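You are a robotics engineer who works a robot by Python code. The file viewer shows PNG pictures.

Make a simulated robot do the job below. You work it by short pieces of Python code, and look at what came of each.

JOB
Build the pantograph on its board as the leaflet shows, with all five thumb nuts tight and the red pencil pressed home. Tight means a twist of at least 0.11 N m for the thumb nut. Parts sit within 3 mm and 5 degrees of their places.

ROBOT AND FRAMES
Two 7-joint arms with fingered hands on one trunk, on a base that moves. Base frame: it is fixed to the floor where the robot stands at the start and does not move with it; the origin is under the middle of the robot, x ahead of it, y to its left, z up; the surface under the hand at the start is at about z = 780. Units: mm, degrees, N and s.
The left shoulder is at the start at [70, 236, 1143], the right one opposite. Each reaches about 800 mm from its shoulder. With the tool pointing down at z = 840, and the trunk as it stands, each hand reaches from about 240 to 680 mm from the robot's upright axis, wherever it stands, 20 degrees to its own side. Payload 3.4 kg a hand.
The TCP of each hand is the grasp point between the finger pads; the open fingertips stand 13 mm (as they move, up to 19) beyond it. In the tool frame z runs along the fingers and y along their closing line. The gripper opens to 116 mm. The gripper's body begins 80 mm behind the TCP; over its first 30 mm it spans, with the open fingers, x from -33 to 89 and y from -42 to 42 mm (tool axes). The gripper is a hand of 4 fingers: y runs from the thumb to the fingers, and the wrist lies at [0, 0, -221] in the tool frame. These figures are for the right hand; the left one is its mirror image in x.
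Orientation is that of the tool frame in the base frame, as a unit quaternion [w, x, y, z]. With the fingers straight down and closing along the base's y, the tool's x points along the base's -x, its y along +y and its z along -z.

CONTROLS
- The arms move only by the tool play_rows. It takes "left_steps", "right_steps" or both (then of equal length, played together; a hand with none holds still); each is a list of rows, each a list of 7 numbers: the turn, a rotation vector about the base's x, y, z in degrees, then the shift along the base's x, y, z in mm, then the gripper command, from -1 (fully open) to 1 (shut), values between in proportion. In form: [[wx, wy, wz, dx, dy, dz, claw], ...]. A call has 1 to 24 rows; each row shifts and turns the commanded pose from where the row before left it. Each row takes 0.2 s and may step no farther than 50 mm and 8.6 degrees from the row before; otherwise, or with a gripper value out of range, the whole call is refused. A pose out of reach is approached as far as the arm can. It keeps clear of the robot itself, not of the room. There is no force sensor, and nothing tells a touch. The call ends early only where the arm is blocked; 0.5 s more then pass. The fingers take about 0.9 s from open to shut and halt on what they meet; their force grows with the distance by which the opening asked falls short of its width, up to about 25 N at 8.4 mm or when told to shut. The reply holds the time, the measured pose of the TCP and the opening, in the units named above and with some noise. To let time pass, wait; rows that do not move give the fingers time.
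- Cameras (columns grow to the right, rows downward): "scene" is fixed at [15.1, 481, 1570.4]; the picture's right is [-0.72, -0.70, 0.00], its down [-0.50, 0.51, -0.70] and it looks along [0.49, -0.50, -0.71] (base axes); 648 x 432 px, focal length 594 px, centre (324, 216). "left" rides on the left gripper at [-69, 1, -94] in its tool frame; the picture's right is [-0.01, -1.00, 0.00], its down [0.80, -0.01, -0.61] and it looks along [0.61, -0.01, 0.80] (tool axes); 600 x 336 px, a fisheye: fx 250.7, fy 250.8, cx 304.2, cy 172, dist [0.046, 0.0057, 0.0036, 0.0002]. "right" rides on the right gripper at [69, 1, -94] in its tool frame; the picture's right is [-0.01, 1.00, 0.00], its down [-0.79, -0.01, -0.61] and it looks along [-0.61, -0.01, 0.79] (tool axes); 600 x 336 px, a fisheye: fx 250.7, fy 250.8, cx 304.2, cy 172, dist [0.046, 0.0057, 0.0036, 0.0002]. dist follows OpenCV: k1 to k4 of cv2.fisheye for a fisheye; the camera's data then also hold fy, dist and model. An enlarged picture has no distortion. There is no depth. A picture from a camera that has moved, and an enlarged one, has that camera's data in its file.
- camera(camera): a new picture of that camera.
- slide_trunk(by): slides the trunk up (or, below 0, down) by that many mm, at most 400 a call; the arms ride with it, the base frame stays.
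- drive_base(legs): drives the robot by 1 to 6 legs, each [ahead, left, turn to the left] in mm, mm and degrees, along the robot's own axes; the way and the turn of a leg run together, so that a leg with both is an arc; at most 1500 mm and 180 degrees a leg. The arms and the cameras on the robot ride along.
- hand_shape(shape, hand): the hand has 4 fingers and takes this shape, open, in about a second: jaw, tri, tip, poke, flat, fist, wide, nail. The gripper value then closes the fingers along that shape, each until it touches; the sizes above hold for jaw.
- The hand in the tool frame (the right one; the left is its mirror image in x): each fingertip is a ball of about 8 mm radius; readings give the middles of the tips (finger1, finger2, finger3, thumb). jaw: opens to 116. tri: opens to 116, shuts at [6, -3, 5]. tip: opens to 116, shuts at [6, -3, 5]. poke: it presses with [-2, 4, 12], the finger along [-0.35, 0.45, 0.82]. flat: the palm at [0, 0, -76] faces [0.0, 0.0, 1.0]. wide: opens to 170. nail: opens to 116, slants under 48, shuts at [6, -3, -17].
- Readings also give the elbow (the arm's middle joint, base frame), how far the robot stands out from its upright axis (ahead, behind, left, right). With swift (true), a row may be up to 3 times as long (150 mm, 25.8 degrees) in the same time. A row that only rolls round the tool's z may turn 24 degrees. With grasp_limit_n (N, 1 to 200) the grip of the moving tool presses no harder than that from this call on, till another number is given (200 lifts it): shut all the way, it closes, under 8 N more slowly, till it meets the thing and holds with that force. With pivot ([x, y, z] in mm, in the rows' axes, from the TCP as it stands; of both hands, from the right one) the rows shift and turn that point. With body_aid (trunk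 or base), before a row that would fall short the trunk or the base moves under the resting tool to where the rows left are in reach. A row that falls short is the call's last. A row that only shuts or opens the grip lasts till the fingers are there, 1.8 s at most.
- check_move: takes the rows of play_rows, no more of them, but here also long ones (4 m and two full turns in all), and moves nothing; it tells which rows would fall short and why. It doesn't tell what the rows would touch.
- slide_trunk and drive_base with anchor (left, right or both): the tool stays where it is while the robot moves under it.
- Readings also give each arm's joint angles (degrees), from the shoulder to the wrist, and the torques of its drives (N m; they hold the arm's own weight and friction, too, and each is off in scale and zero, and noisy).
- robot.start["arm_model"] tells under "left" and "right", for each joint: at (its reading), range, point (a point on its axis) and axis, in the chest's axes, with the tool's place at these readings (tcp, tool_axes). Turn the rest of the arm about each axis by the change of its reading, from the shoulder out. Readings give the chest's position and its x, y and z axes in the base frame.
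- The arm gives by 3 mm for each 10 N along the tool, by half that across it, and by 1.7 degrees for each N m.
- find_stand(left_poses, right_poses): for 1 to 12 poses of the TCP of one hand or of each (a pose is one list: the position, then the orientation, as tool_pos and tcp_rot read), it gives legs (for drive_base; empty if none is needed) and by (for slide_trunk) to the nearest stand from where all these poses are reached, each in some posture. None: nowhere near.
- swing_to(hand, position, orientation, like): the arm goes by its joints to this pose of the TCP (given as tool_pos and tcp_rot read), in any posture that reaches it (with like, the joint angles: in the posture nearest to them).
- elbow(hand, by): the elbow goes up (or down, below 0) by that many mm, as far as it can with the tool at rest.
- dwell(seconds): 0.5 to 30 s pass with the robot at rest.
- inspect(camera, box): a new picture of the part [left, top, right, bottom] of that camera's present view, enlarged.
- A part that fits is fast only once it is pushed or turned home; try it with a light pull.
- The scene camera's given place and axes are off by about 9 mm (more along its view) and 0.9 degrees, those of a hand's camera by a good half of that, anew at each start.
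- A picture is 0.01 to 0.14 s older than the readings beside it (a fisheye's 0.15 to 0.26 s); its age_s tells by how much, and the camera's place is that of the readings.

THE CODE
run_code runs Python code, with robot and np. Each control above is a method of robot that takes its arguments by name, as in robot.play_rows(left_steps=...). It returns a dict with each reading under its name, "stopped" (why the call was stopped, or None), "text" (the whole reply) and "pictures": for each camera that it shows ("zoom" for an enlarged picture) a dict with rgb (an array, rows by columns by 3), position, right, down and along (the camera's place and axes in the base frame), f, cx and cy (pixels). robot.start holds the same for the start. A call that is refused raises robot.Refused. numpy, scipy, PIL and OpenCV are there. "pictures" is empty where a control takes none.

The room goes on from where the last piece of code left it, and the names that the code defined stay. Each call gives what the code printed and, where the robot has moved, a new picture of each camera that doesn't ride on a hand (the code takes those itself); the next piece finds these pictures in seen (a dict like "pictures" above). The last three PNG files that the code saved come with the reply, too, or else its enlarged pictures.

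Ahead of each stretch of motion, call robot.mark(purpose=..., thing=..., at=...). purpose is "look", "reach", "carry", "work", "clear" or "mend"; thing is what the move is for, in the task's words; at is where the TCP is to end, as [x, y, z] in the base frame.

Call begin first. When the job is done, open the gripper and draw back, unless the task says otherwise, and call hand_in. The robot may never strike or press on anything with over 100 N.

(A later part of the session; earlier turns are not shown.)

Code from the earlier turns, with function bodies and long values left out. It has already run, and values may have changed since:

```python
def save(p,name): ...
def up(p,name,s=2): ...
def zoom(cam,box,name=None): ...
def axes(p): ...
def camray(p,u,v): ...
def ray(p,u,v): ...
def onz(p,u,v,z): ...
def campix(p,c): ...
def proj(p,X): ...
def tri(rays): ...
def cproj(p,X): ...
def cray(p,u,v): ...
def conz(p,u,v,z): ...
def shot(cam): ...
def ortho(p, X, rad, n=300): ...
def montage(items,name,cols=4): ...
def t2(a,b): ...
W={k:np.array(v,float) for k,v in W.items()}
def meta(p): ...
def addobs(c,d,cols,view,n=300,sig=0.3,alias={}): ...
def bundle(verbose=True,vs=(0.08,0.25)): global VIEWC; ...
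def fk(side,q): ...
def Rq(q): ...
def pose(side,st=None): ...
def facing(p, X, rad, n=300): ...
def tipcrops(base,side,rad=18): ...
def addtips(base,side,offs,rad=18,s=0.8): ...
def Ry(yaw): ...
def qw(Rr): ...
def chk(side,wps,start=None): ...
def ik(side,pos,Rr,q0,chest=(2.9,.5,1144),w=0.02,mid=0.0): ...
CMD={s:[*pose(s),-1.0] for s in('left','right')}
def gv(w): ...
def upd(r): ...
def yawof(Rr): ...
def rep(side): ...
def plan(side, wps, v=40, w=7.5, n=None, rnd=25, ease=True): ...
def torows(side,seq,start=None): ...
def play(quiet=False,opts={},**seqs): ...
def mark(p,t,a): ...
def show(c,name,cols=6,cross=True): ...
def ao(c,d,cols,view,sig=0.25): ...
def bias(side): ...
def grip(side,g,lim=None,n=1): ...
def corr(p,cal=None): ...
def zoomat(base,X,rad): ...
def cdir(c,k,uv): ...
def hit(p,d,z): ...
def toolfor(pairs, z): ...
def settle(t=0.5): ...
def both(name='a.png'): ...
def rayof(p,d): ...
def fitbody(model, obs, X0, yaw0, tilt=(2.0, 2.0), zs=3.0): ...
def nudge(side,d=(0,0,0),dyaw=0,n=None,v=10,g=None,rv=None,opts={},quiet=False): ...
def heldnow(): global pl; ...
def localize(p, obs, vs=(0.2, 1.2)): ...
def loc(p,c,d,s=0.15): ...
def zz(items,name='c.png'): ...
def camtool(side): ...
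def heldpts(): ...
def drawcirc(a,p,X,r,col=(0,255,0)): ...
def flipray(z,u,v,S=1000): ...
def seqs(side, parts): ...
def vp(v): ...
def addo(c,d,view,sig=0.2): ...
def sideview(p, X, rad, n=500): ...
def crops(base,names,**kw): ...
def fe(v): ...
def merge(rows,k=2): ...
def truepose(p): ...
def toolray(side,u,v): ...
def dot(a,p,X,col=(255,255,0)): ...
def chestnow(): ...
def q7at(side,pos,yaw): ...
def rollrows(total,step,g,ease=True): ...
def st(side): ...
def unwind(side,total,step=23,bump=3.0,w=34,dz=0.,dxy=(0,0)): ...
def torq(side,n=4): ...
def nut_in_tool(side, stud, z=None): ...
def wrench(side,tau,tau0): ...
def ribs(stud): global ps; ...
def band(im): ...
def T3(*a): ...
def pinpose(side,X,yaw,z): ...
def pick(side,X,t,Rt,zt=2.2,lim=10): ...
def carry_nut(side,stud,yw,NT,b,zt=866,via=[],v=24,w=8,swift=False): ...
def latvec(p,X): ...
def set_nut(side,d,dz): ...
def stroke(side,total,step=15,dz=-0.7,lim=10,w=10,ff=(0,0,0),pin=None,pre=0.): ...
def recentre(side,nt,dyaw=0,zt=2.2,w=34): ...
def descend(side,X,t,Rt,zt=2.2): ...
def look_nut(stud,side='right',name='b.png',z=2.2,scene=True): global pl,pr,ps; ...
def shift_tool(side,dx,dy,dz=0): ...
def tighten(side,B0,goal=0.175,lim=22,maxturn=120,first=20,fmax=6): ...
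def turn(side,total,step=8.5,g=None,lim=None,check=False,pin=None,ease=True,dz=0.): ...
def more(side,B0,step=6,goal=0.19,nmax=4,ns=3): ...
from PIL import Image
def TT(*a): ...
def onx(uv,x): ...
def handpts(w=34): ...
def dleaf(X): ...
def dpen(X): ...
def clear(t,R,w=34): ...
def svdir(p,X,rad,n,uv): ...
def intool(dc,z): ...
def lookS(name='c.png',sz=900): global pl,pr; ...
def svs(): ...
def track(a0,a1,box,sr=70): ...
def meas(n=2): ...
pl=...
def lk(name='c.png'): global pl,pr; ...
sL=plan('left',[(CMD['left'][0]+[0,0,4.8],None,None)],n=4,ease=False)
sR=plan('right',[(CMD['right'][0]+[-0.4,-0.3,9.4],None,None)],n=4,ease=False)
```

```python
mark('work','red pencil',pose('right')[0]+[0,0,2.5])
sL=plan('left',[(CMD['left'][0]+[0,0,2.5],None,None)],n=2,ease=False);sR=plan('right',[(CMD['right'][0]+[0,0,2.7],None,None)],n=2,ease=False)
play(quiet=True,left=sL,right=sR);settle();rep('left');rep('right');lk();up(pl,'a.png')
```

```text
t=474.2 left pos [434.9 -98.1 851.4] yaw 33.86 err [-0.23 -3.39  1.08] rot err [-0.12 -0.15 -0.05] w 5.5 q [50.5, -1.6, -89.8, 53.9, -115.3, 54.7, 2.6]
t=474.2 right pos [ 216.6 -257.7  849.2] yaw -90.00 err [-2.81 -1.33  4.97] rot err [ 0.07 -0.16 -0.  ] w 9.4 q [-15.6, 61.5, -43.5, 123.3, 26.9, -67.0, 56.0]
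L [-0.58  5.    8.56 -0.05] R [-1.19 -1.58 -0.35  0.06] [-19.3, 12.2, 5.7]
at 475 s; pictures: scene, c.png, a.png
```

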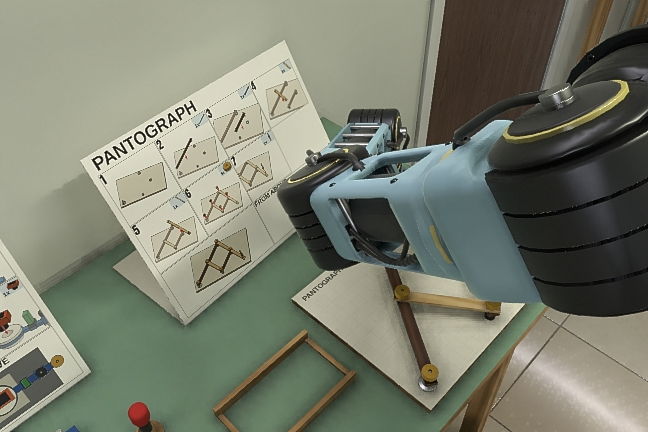

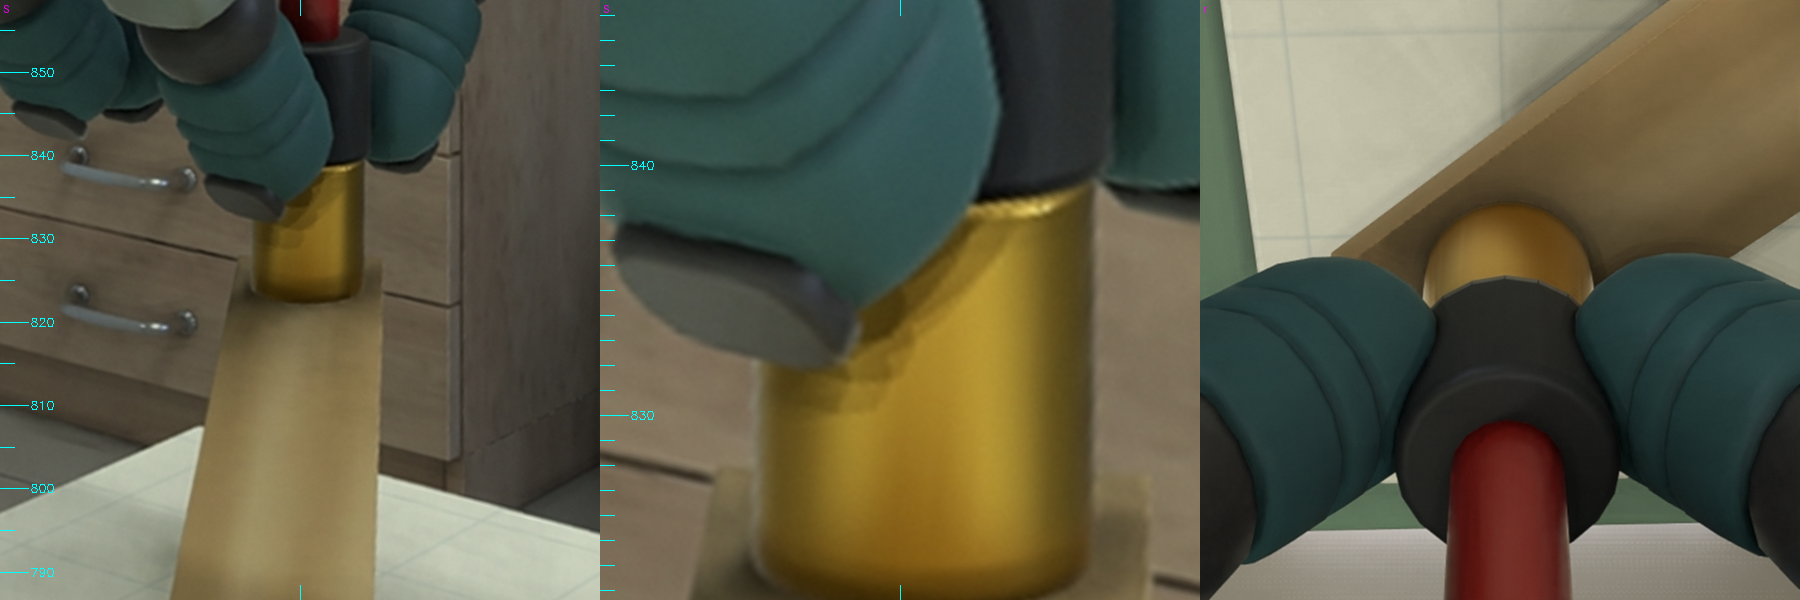

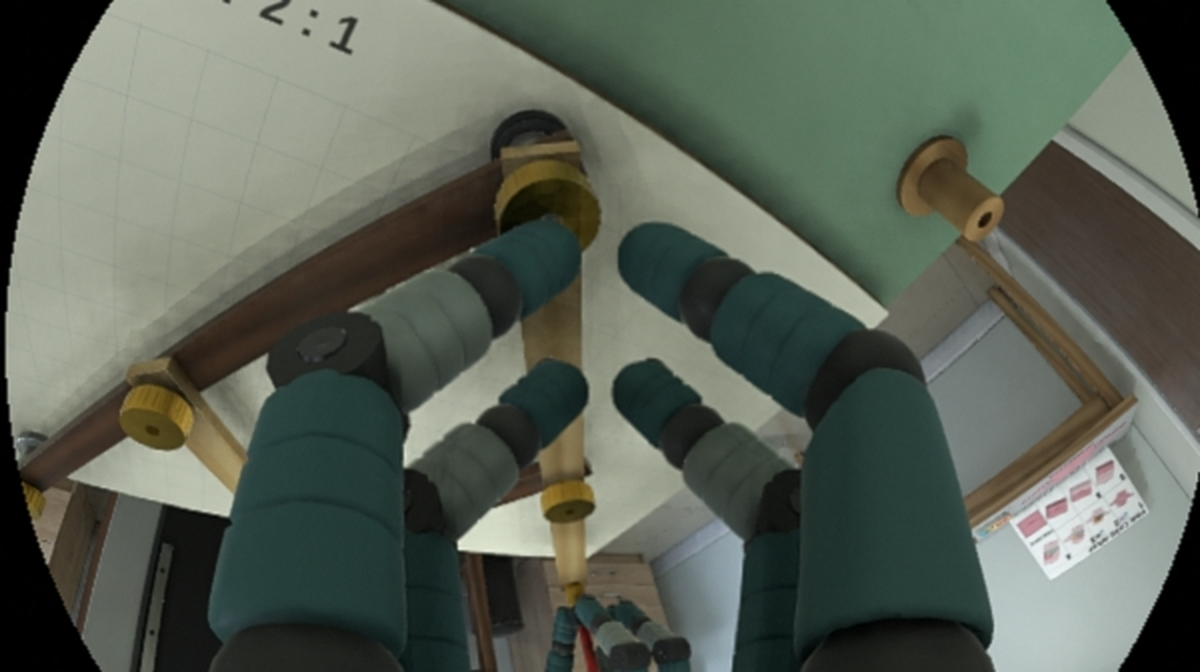

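```python
mark('clear','red pencil',pose('right')[0]+[0,0,-3.6])
cL=CMD['left'][0];cR=CMD['right']
sL=plan('left',[(cL+[0,0,9],None,None)],n=3,ease=False);sR=plan('right',[(cR[0]+[0,0,-3.4],None,None)],n=3,ease=False)
play(quiet=True,left=sL,right=sR);settle();lk('a.png')
grip('right',gv(36));settle();lk('c.png')
cl=crops(pl,['NA','NB','NM','cFR','cNR']);show(cl,'b.png',5)
```

```text
L [ 0.01  0.06 -0.33 -0.  ] R [ 0.11 -0.07  0.16 -0.04] [-19.3, 12.2, 5.7]
t=479.1 right pos [ 216.7 -257.8  844.5] yaw -90.00 err [-2.71 -1.43  3.67] rot err [ 0.07 -0.16 -0.  ] w 35.2 q [-15.4, 61.1, -43.6, 122.5, 26.9, -66.7, 55.6]
L [-0.14 -0.03  0.51  0.  ] R [-0.08 -0.16 -1.43  0.03] [-19.3, 12.2, 5.7]
at 480 s; pictures: scene, a.png, c.png, b.png
```

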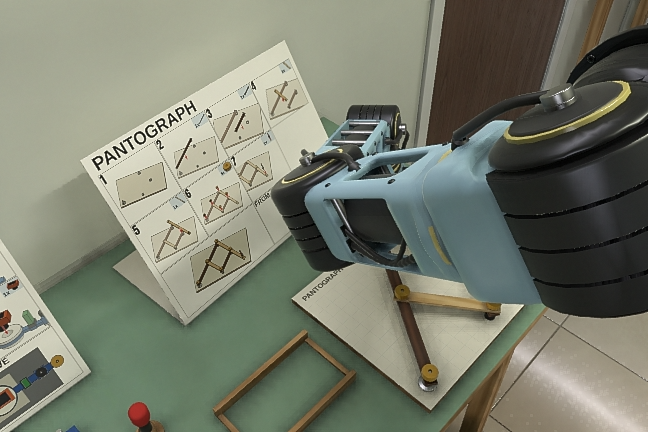

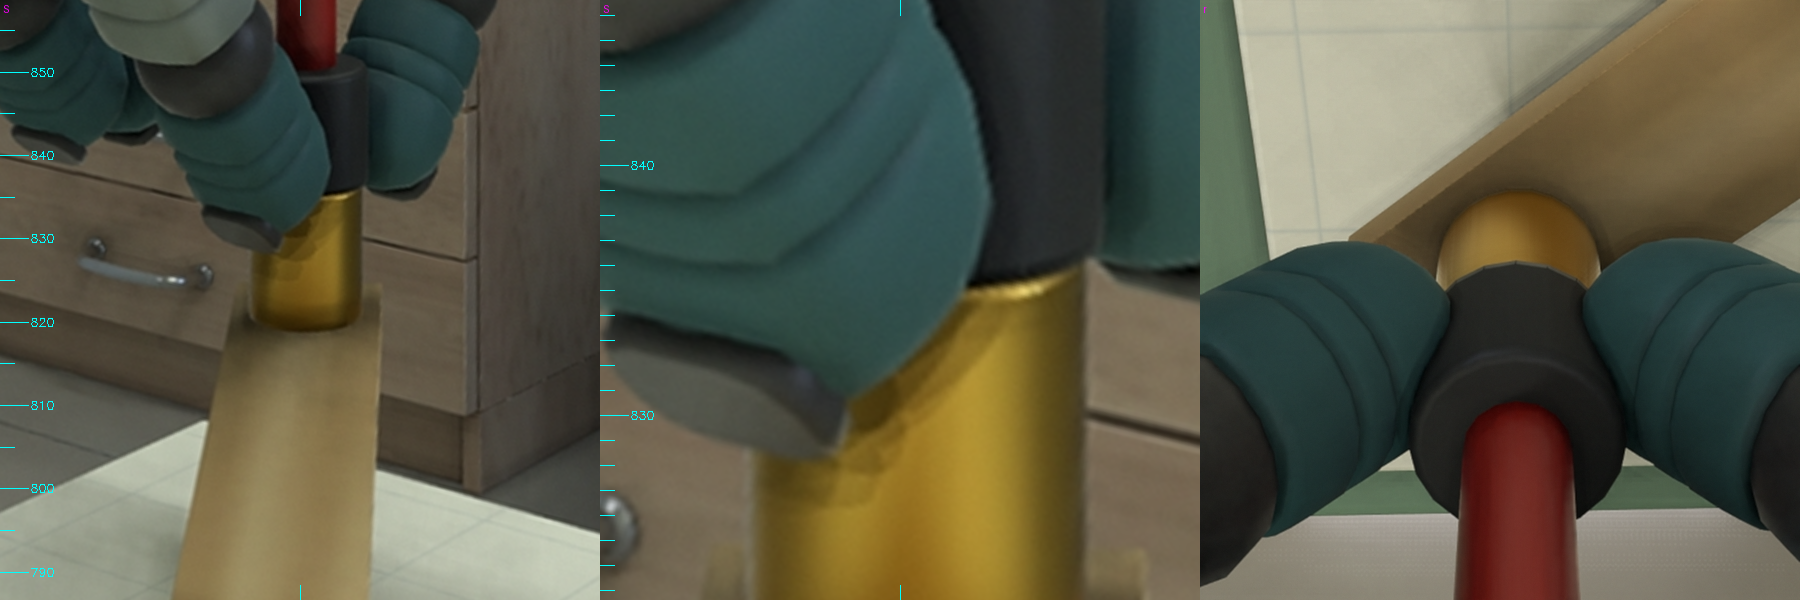

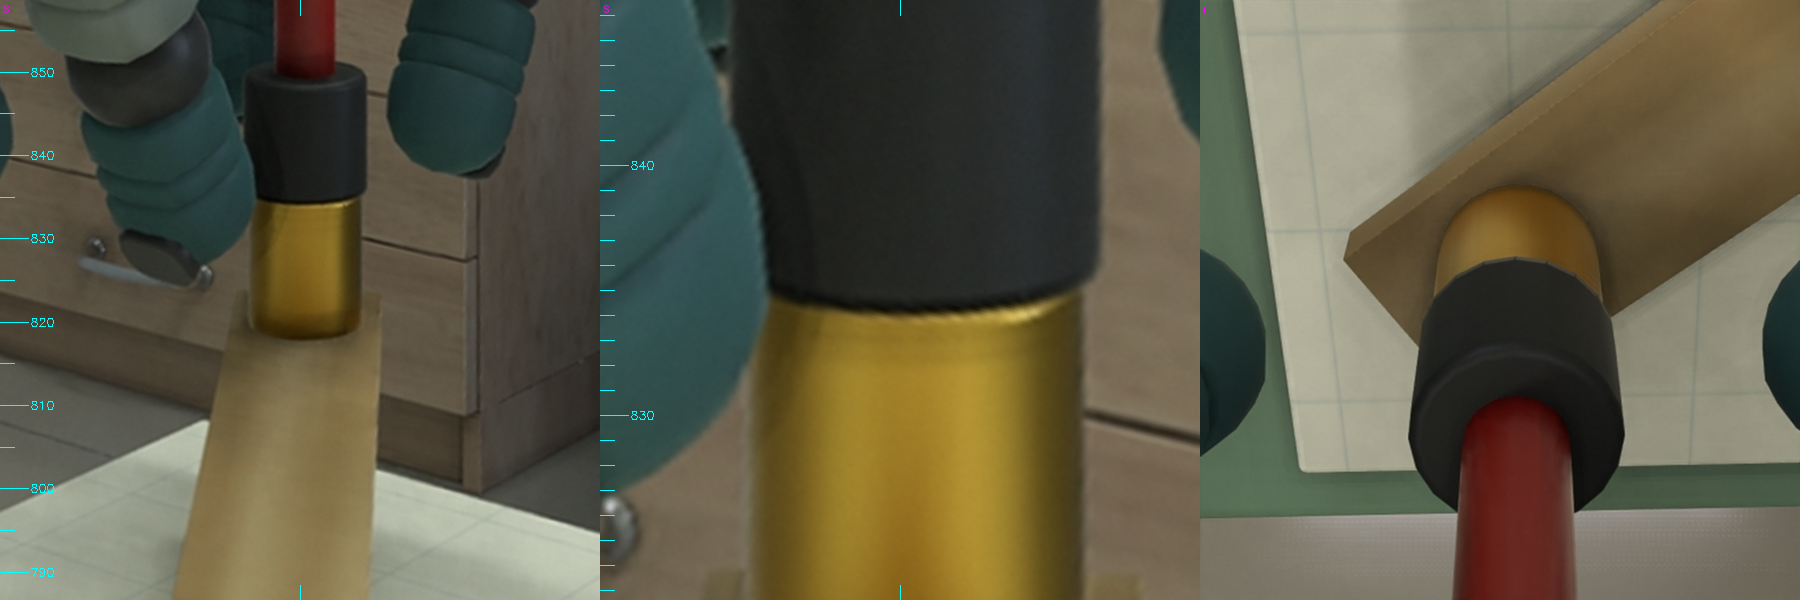

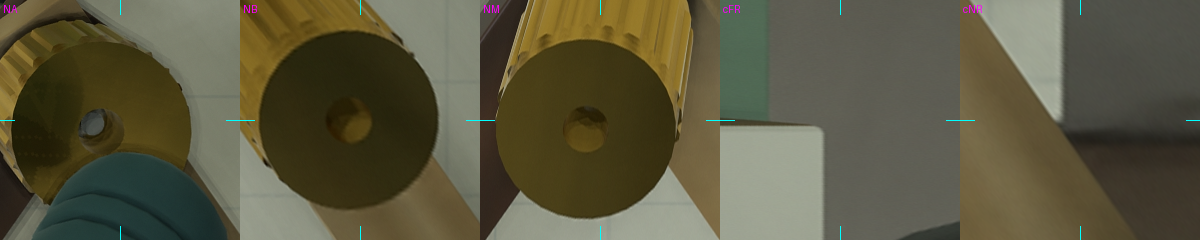

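```python
cR=CMD['right'][0];cL=CMD['left'][0]
sR=seqs('right',[([(cR+[0,0,62],None,None),(np.array([262,-300,935.]),-90,gv(50)),(np.array([310,-340,975.]),-90,gv(70))],dict(v=24,w=6,rnd=10))])
sL=plan('left',[(cL+[0,8,35],None,None),(np.array([410,110,1000.]),56,gv(70))],v=32,w=6,rnd=16)
n=max(len(sR),len(sL));sR+=[sR[-1]]*(n-len(sR));sL+=[sL[-1]]*(n-len(sL))
ck=robot.check_move(left_steps=torows('left',sL),right_steps=torows('right',sR))['text'];print(n,ck[:200]);print([np.round(x[0]).tolist() for x in sR[:6]])
if ck.startswith('every'):
    mark('clear','red pencil',[310,-340,975])
    play(quiet=True,left=sL,right=sR);settle();rep('left');rep('right')
    pl=shot('left');pr=shot('right');ps=shot('scene');up(pl,'a.png')
    W['PT']=W['S']+[0,0,46]
    cl=crops(pl,['cFL','cFR','cNL','cNR','NP','NM','NA','NB','NT','PT']);cs=crops(ps,['cFL','cNL','NP','NM','NT']);cr=crops(pr,['cNR','cFR','PT'])
    show({**{'l'+k:v for k,v in cl.items()},**{'s'+k:v for k,v in cs.items()},**{'r'+k:v for k,v in cr.items()}},'b.png',6)
    montage([(sideview(pl,W['S']+[0,0,0],55,800),'S')],'c.png',1)
```

```text
11 every row is in reach
left fingertips at the last pose, as now bent (base frame): [[411.0, 132.0, 995.0], [391.0, 100.0, 995.0], [409.0, 88.0, 995.0], [430.0, 119.0, 996.0]]
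right fingertips at the la
[[219.0, -256.0, 852.0], [219.0, -256.0, 871.0], [219.0, -256.0, 893.0], [226.0, -264.0, 908.0], [240.0, -277.0, 918.0], [253.0, -291.0, 928.0]]
t=483.3 left pos [ 410.2  108.3 1001.7] yaw 56.05 err [ 0.2 -1.7  1.7] rot err [0.2  0.11 0.05] w 71.1 q [63.7, 38.1, -85.4, 107.7, -113.4, 85.2, 35.8]
t=483.3 right pos [ 307.1 -340.3  980.2] yaw -90.00 err [-2.9 -0.3  5.2] rot err [-0.08  0.08 -0.  ] w 68.4 q [-8.3, 88.5, -25.6, 128.7, 65.7, -65.3, 44.4]
at 483 s; pictures: scene, a.png, b.png, c.png
```

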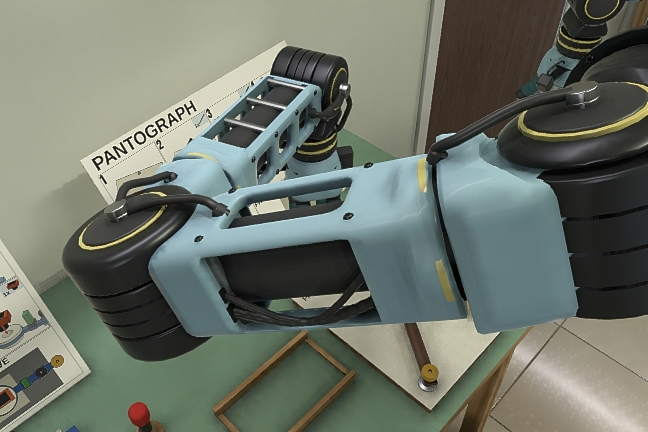

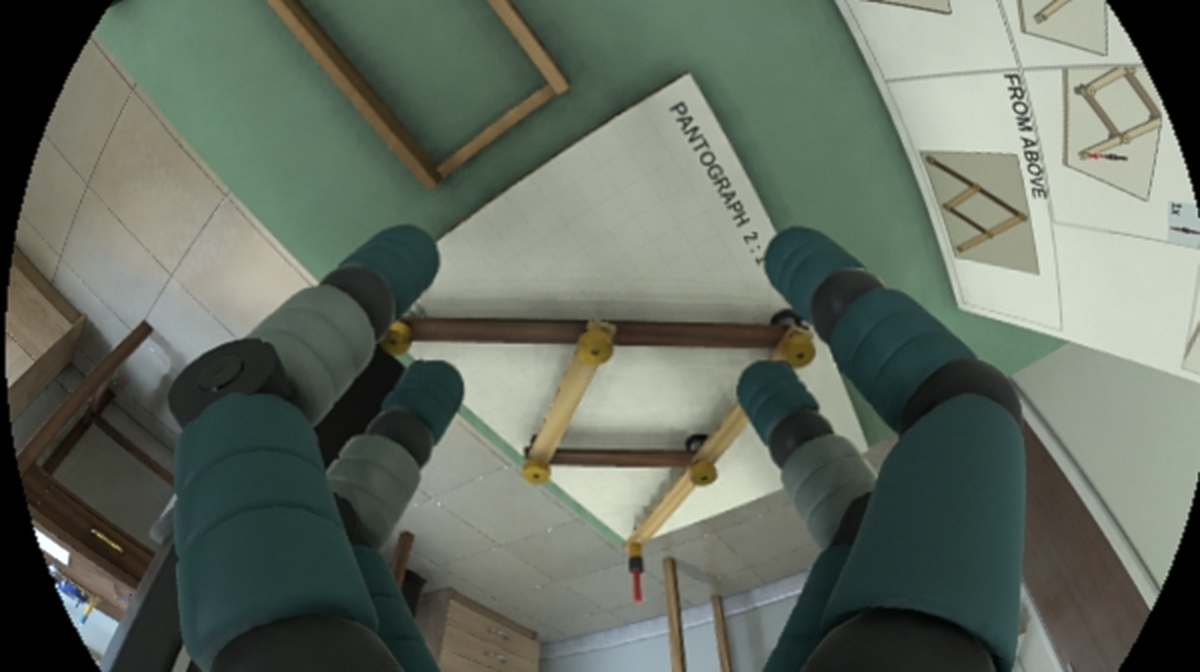

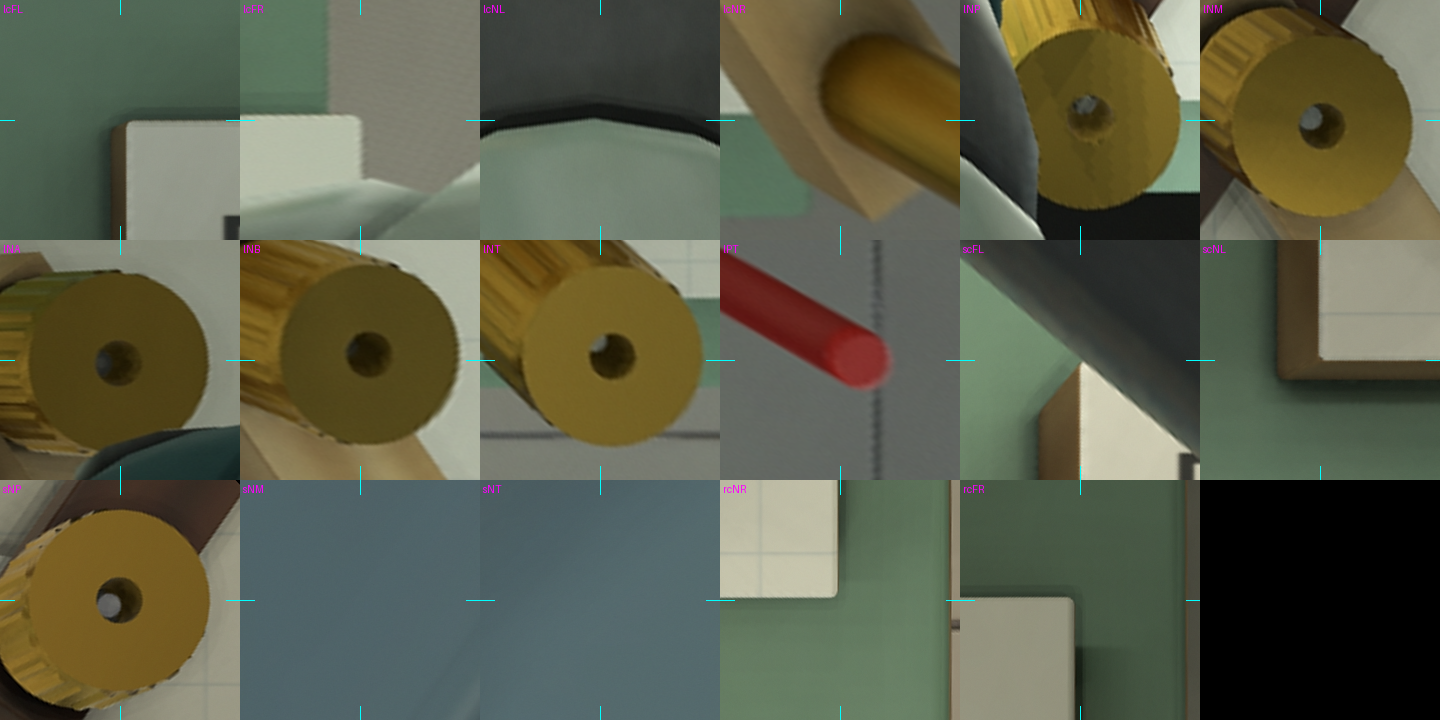

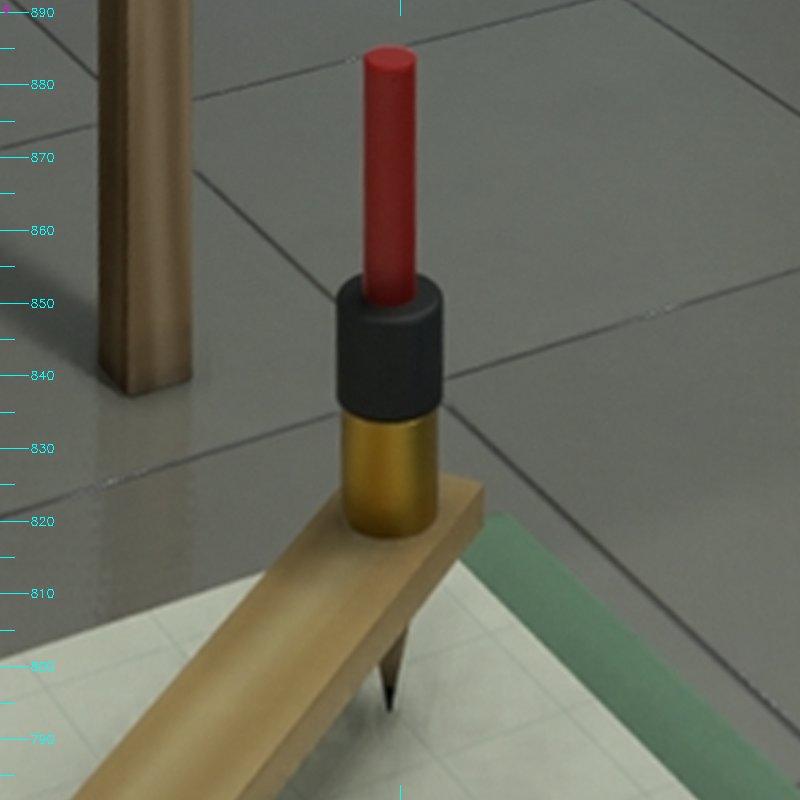

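```python
loc(pl,cl,dict(cFL=(126,120.5),cFR=(361,115),NP=(1090,119)))
nom=dict(NM=(332.4,-0.1),NA=W['ringA'][:2],NB=W['ringB'][:2],NT=W['ringT'][:2])
for k,uv in dict(NM=(1322,126),NA=(119,363),NB=(370,354.5),NT=(612.5,356)).items():
    X=hit(pl,cdir(cl,k,uv),832.9);print(k,X,np.round(X[:2]-nom[k],1))
print('pencil top',hit(pl,cdir(cl,'PT',(861,359)),882.6))
z=robot.inspect(camera='left',box=[450,60,540,150])['pictures']['zoom'];Image.fromarray(z['rgb']).save('a.png')
g=ortho(pl,np.array([330,-85,820.]),210,840);Image.fromarray(np.asarray(g).astype(np.uint8)).save('b.png');up(pr,'c.png')
```

```text
view [ 0.   -0.03  0.11 -0.59 -0.45 -0.65] res [0.01 0.01 0.02]
NM [331.62   0.2  832.9 ] [-0.8  0.3]
NA [446.45 -80.86 832.9 ] [-0.9 -0.1]
NB [ 331.68 -161.91  832.9 ] [-0.7 -0.7]
NT [217.42 -80.27 832.9 ] [0.1 0.3]
pencil top [ 215.81 -242.7   882.6 ]
at 483 s; pictures: a.png, b.png, c.png
```

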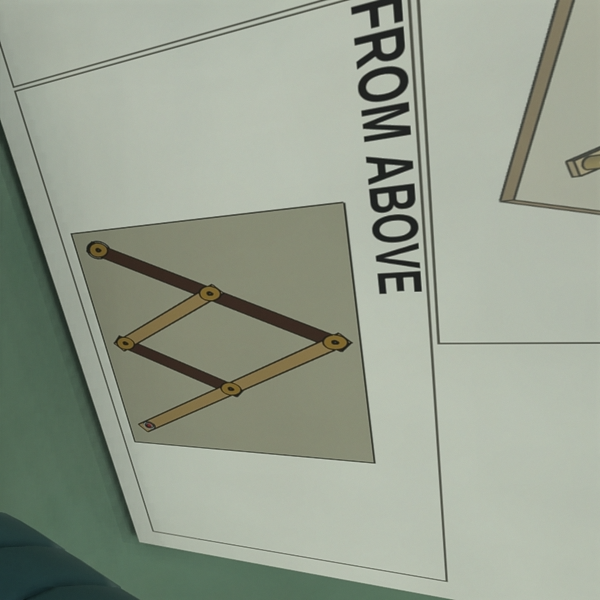

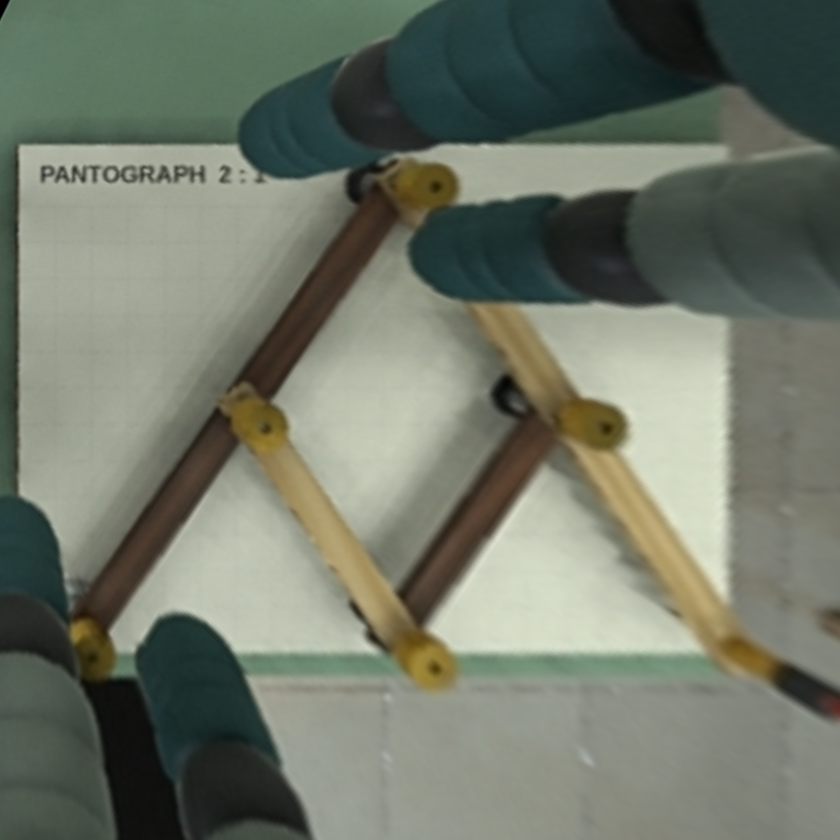

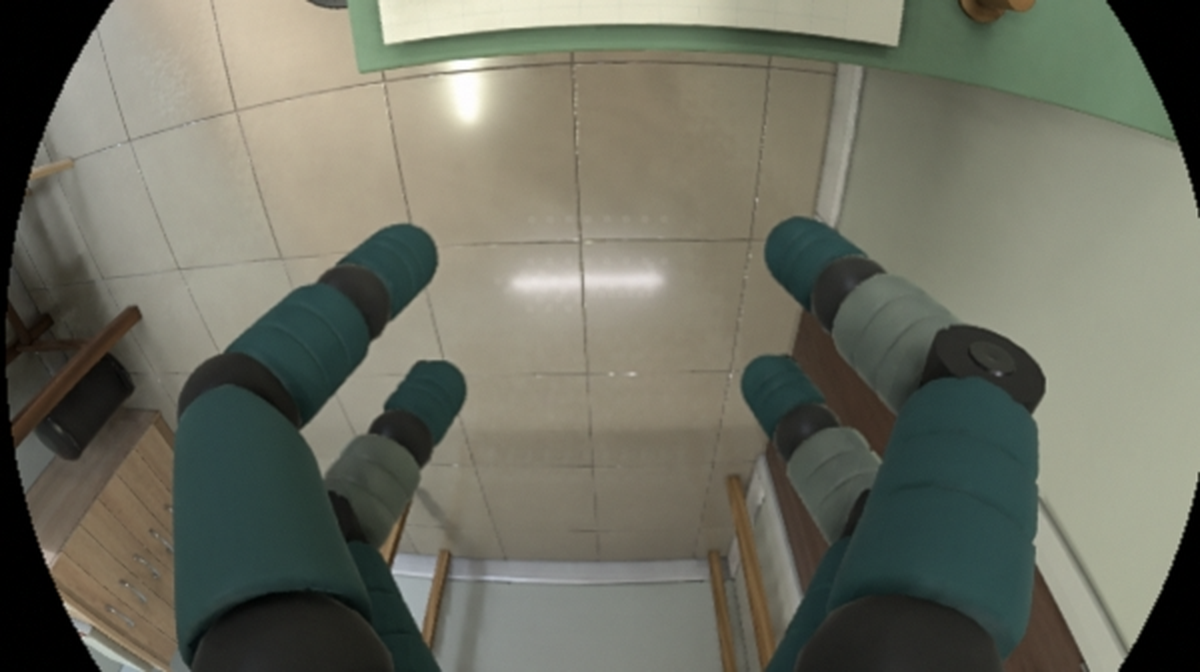

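Request:
hand_in()

```text
Handed in.
```

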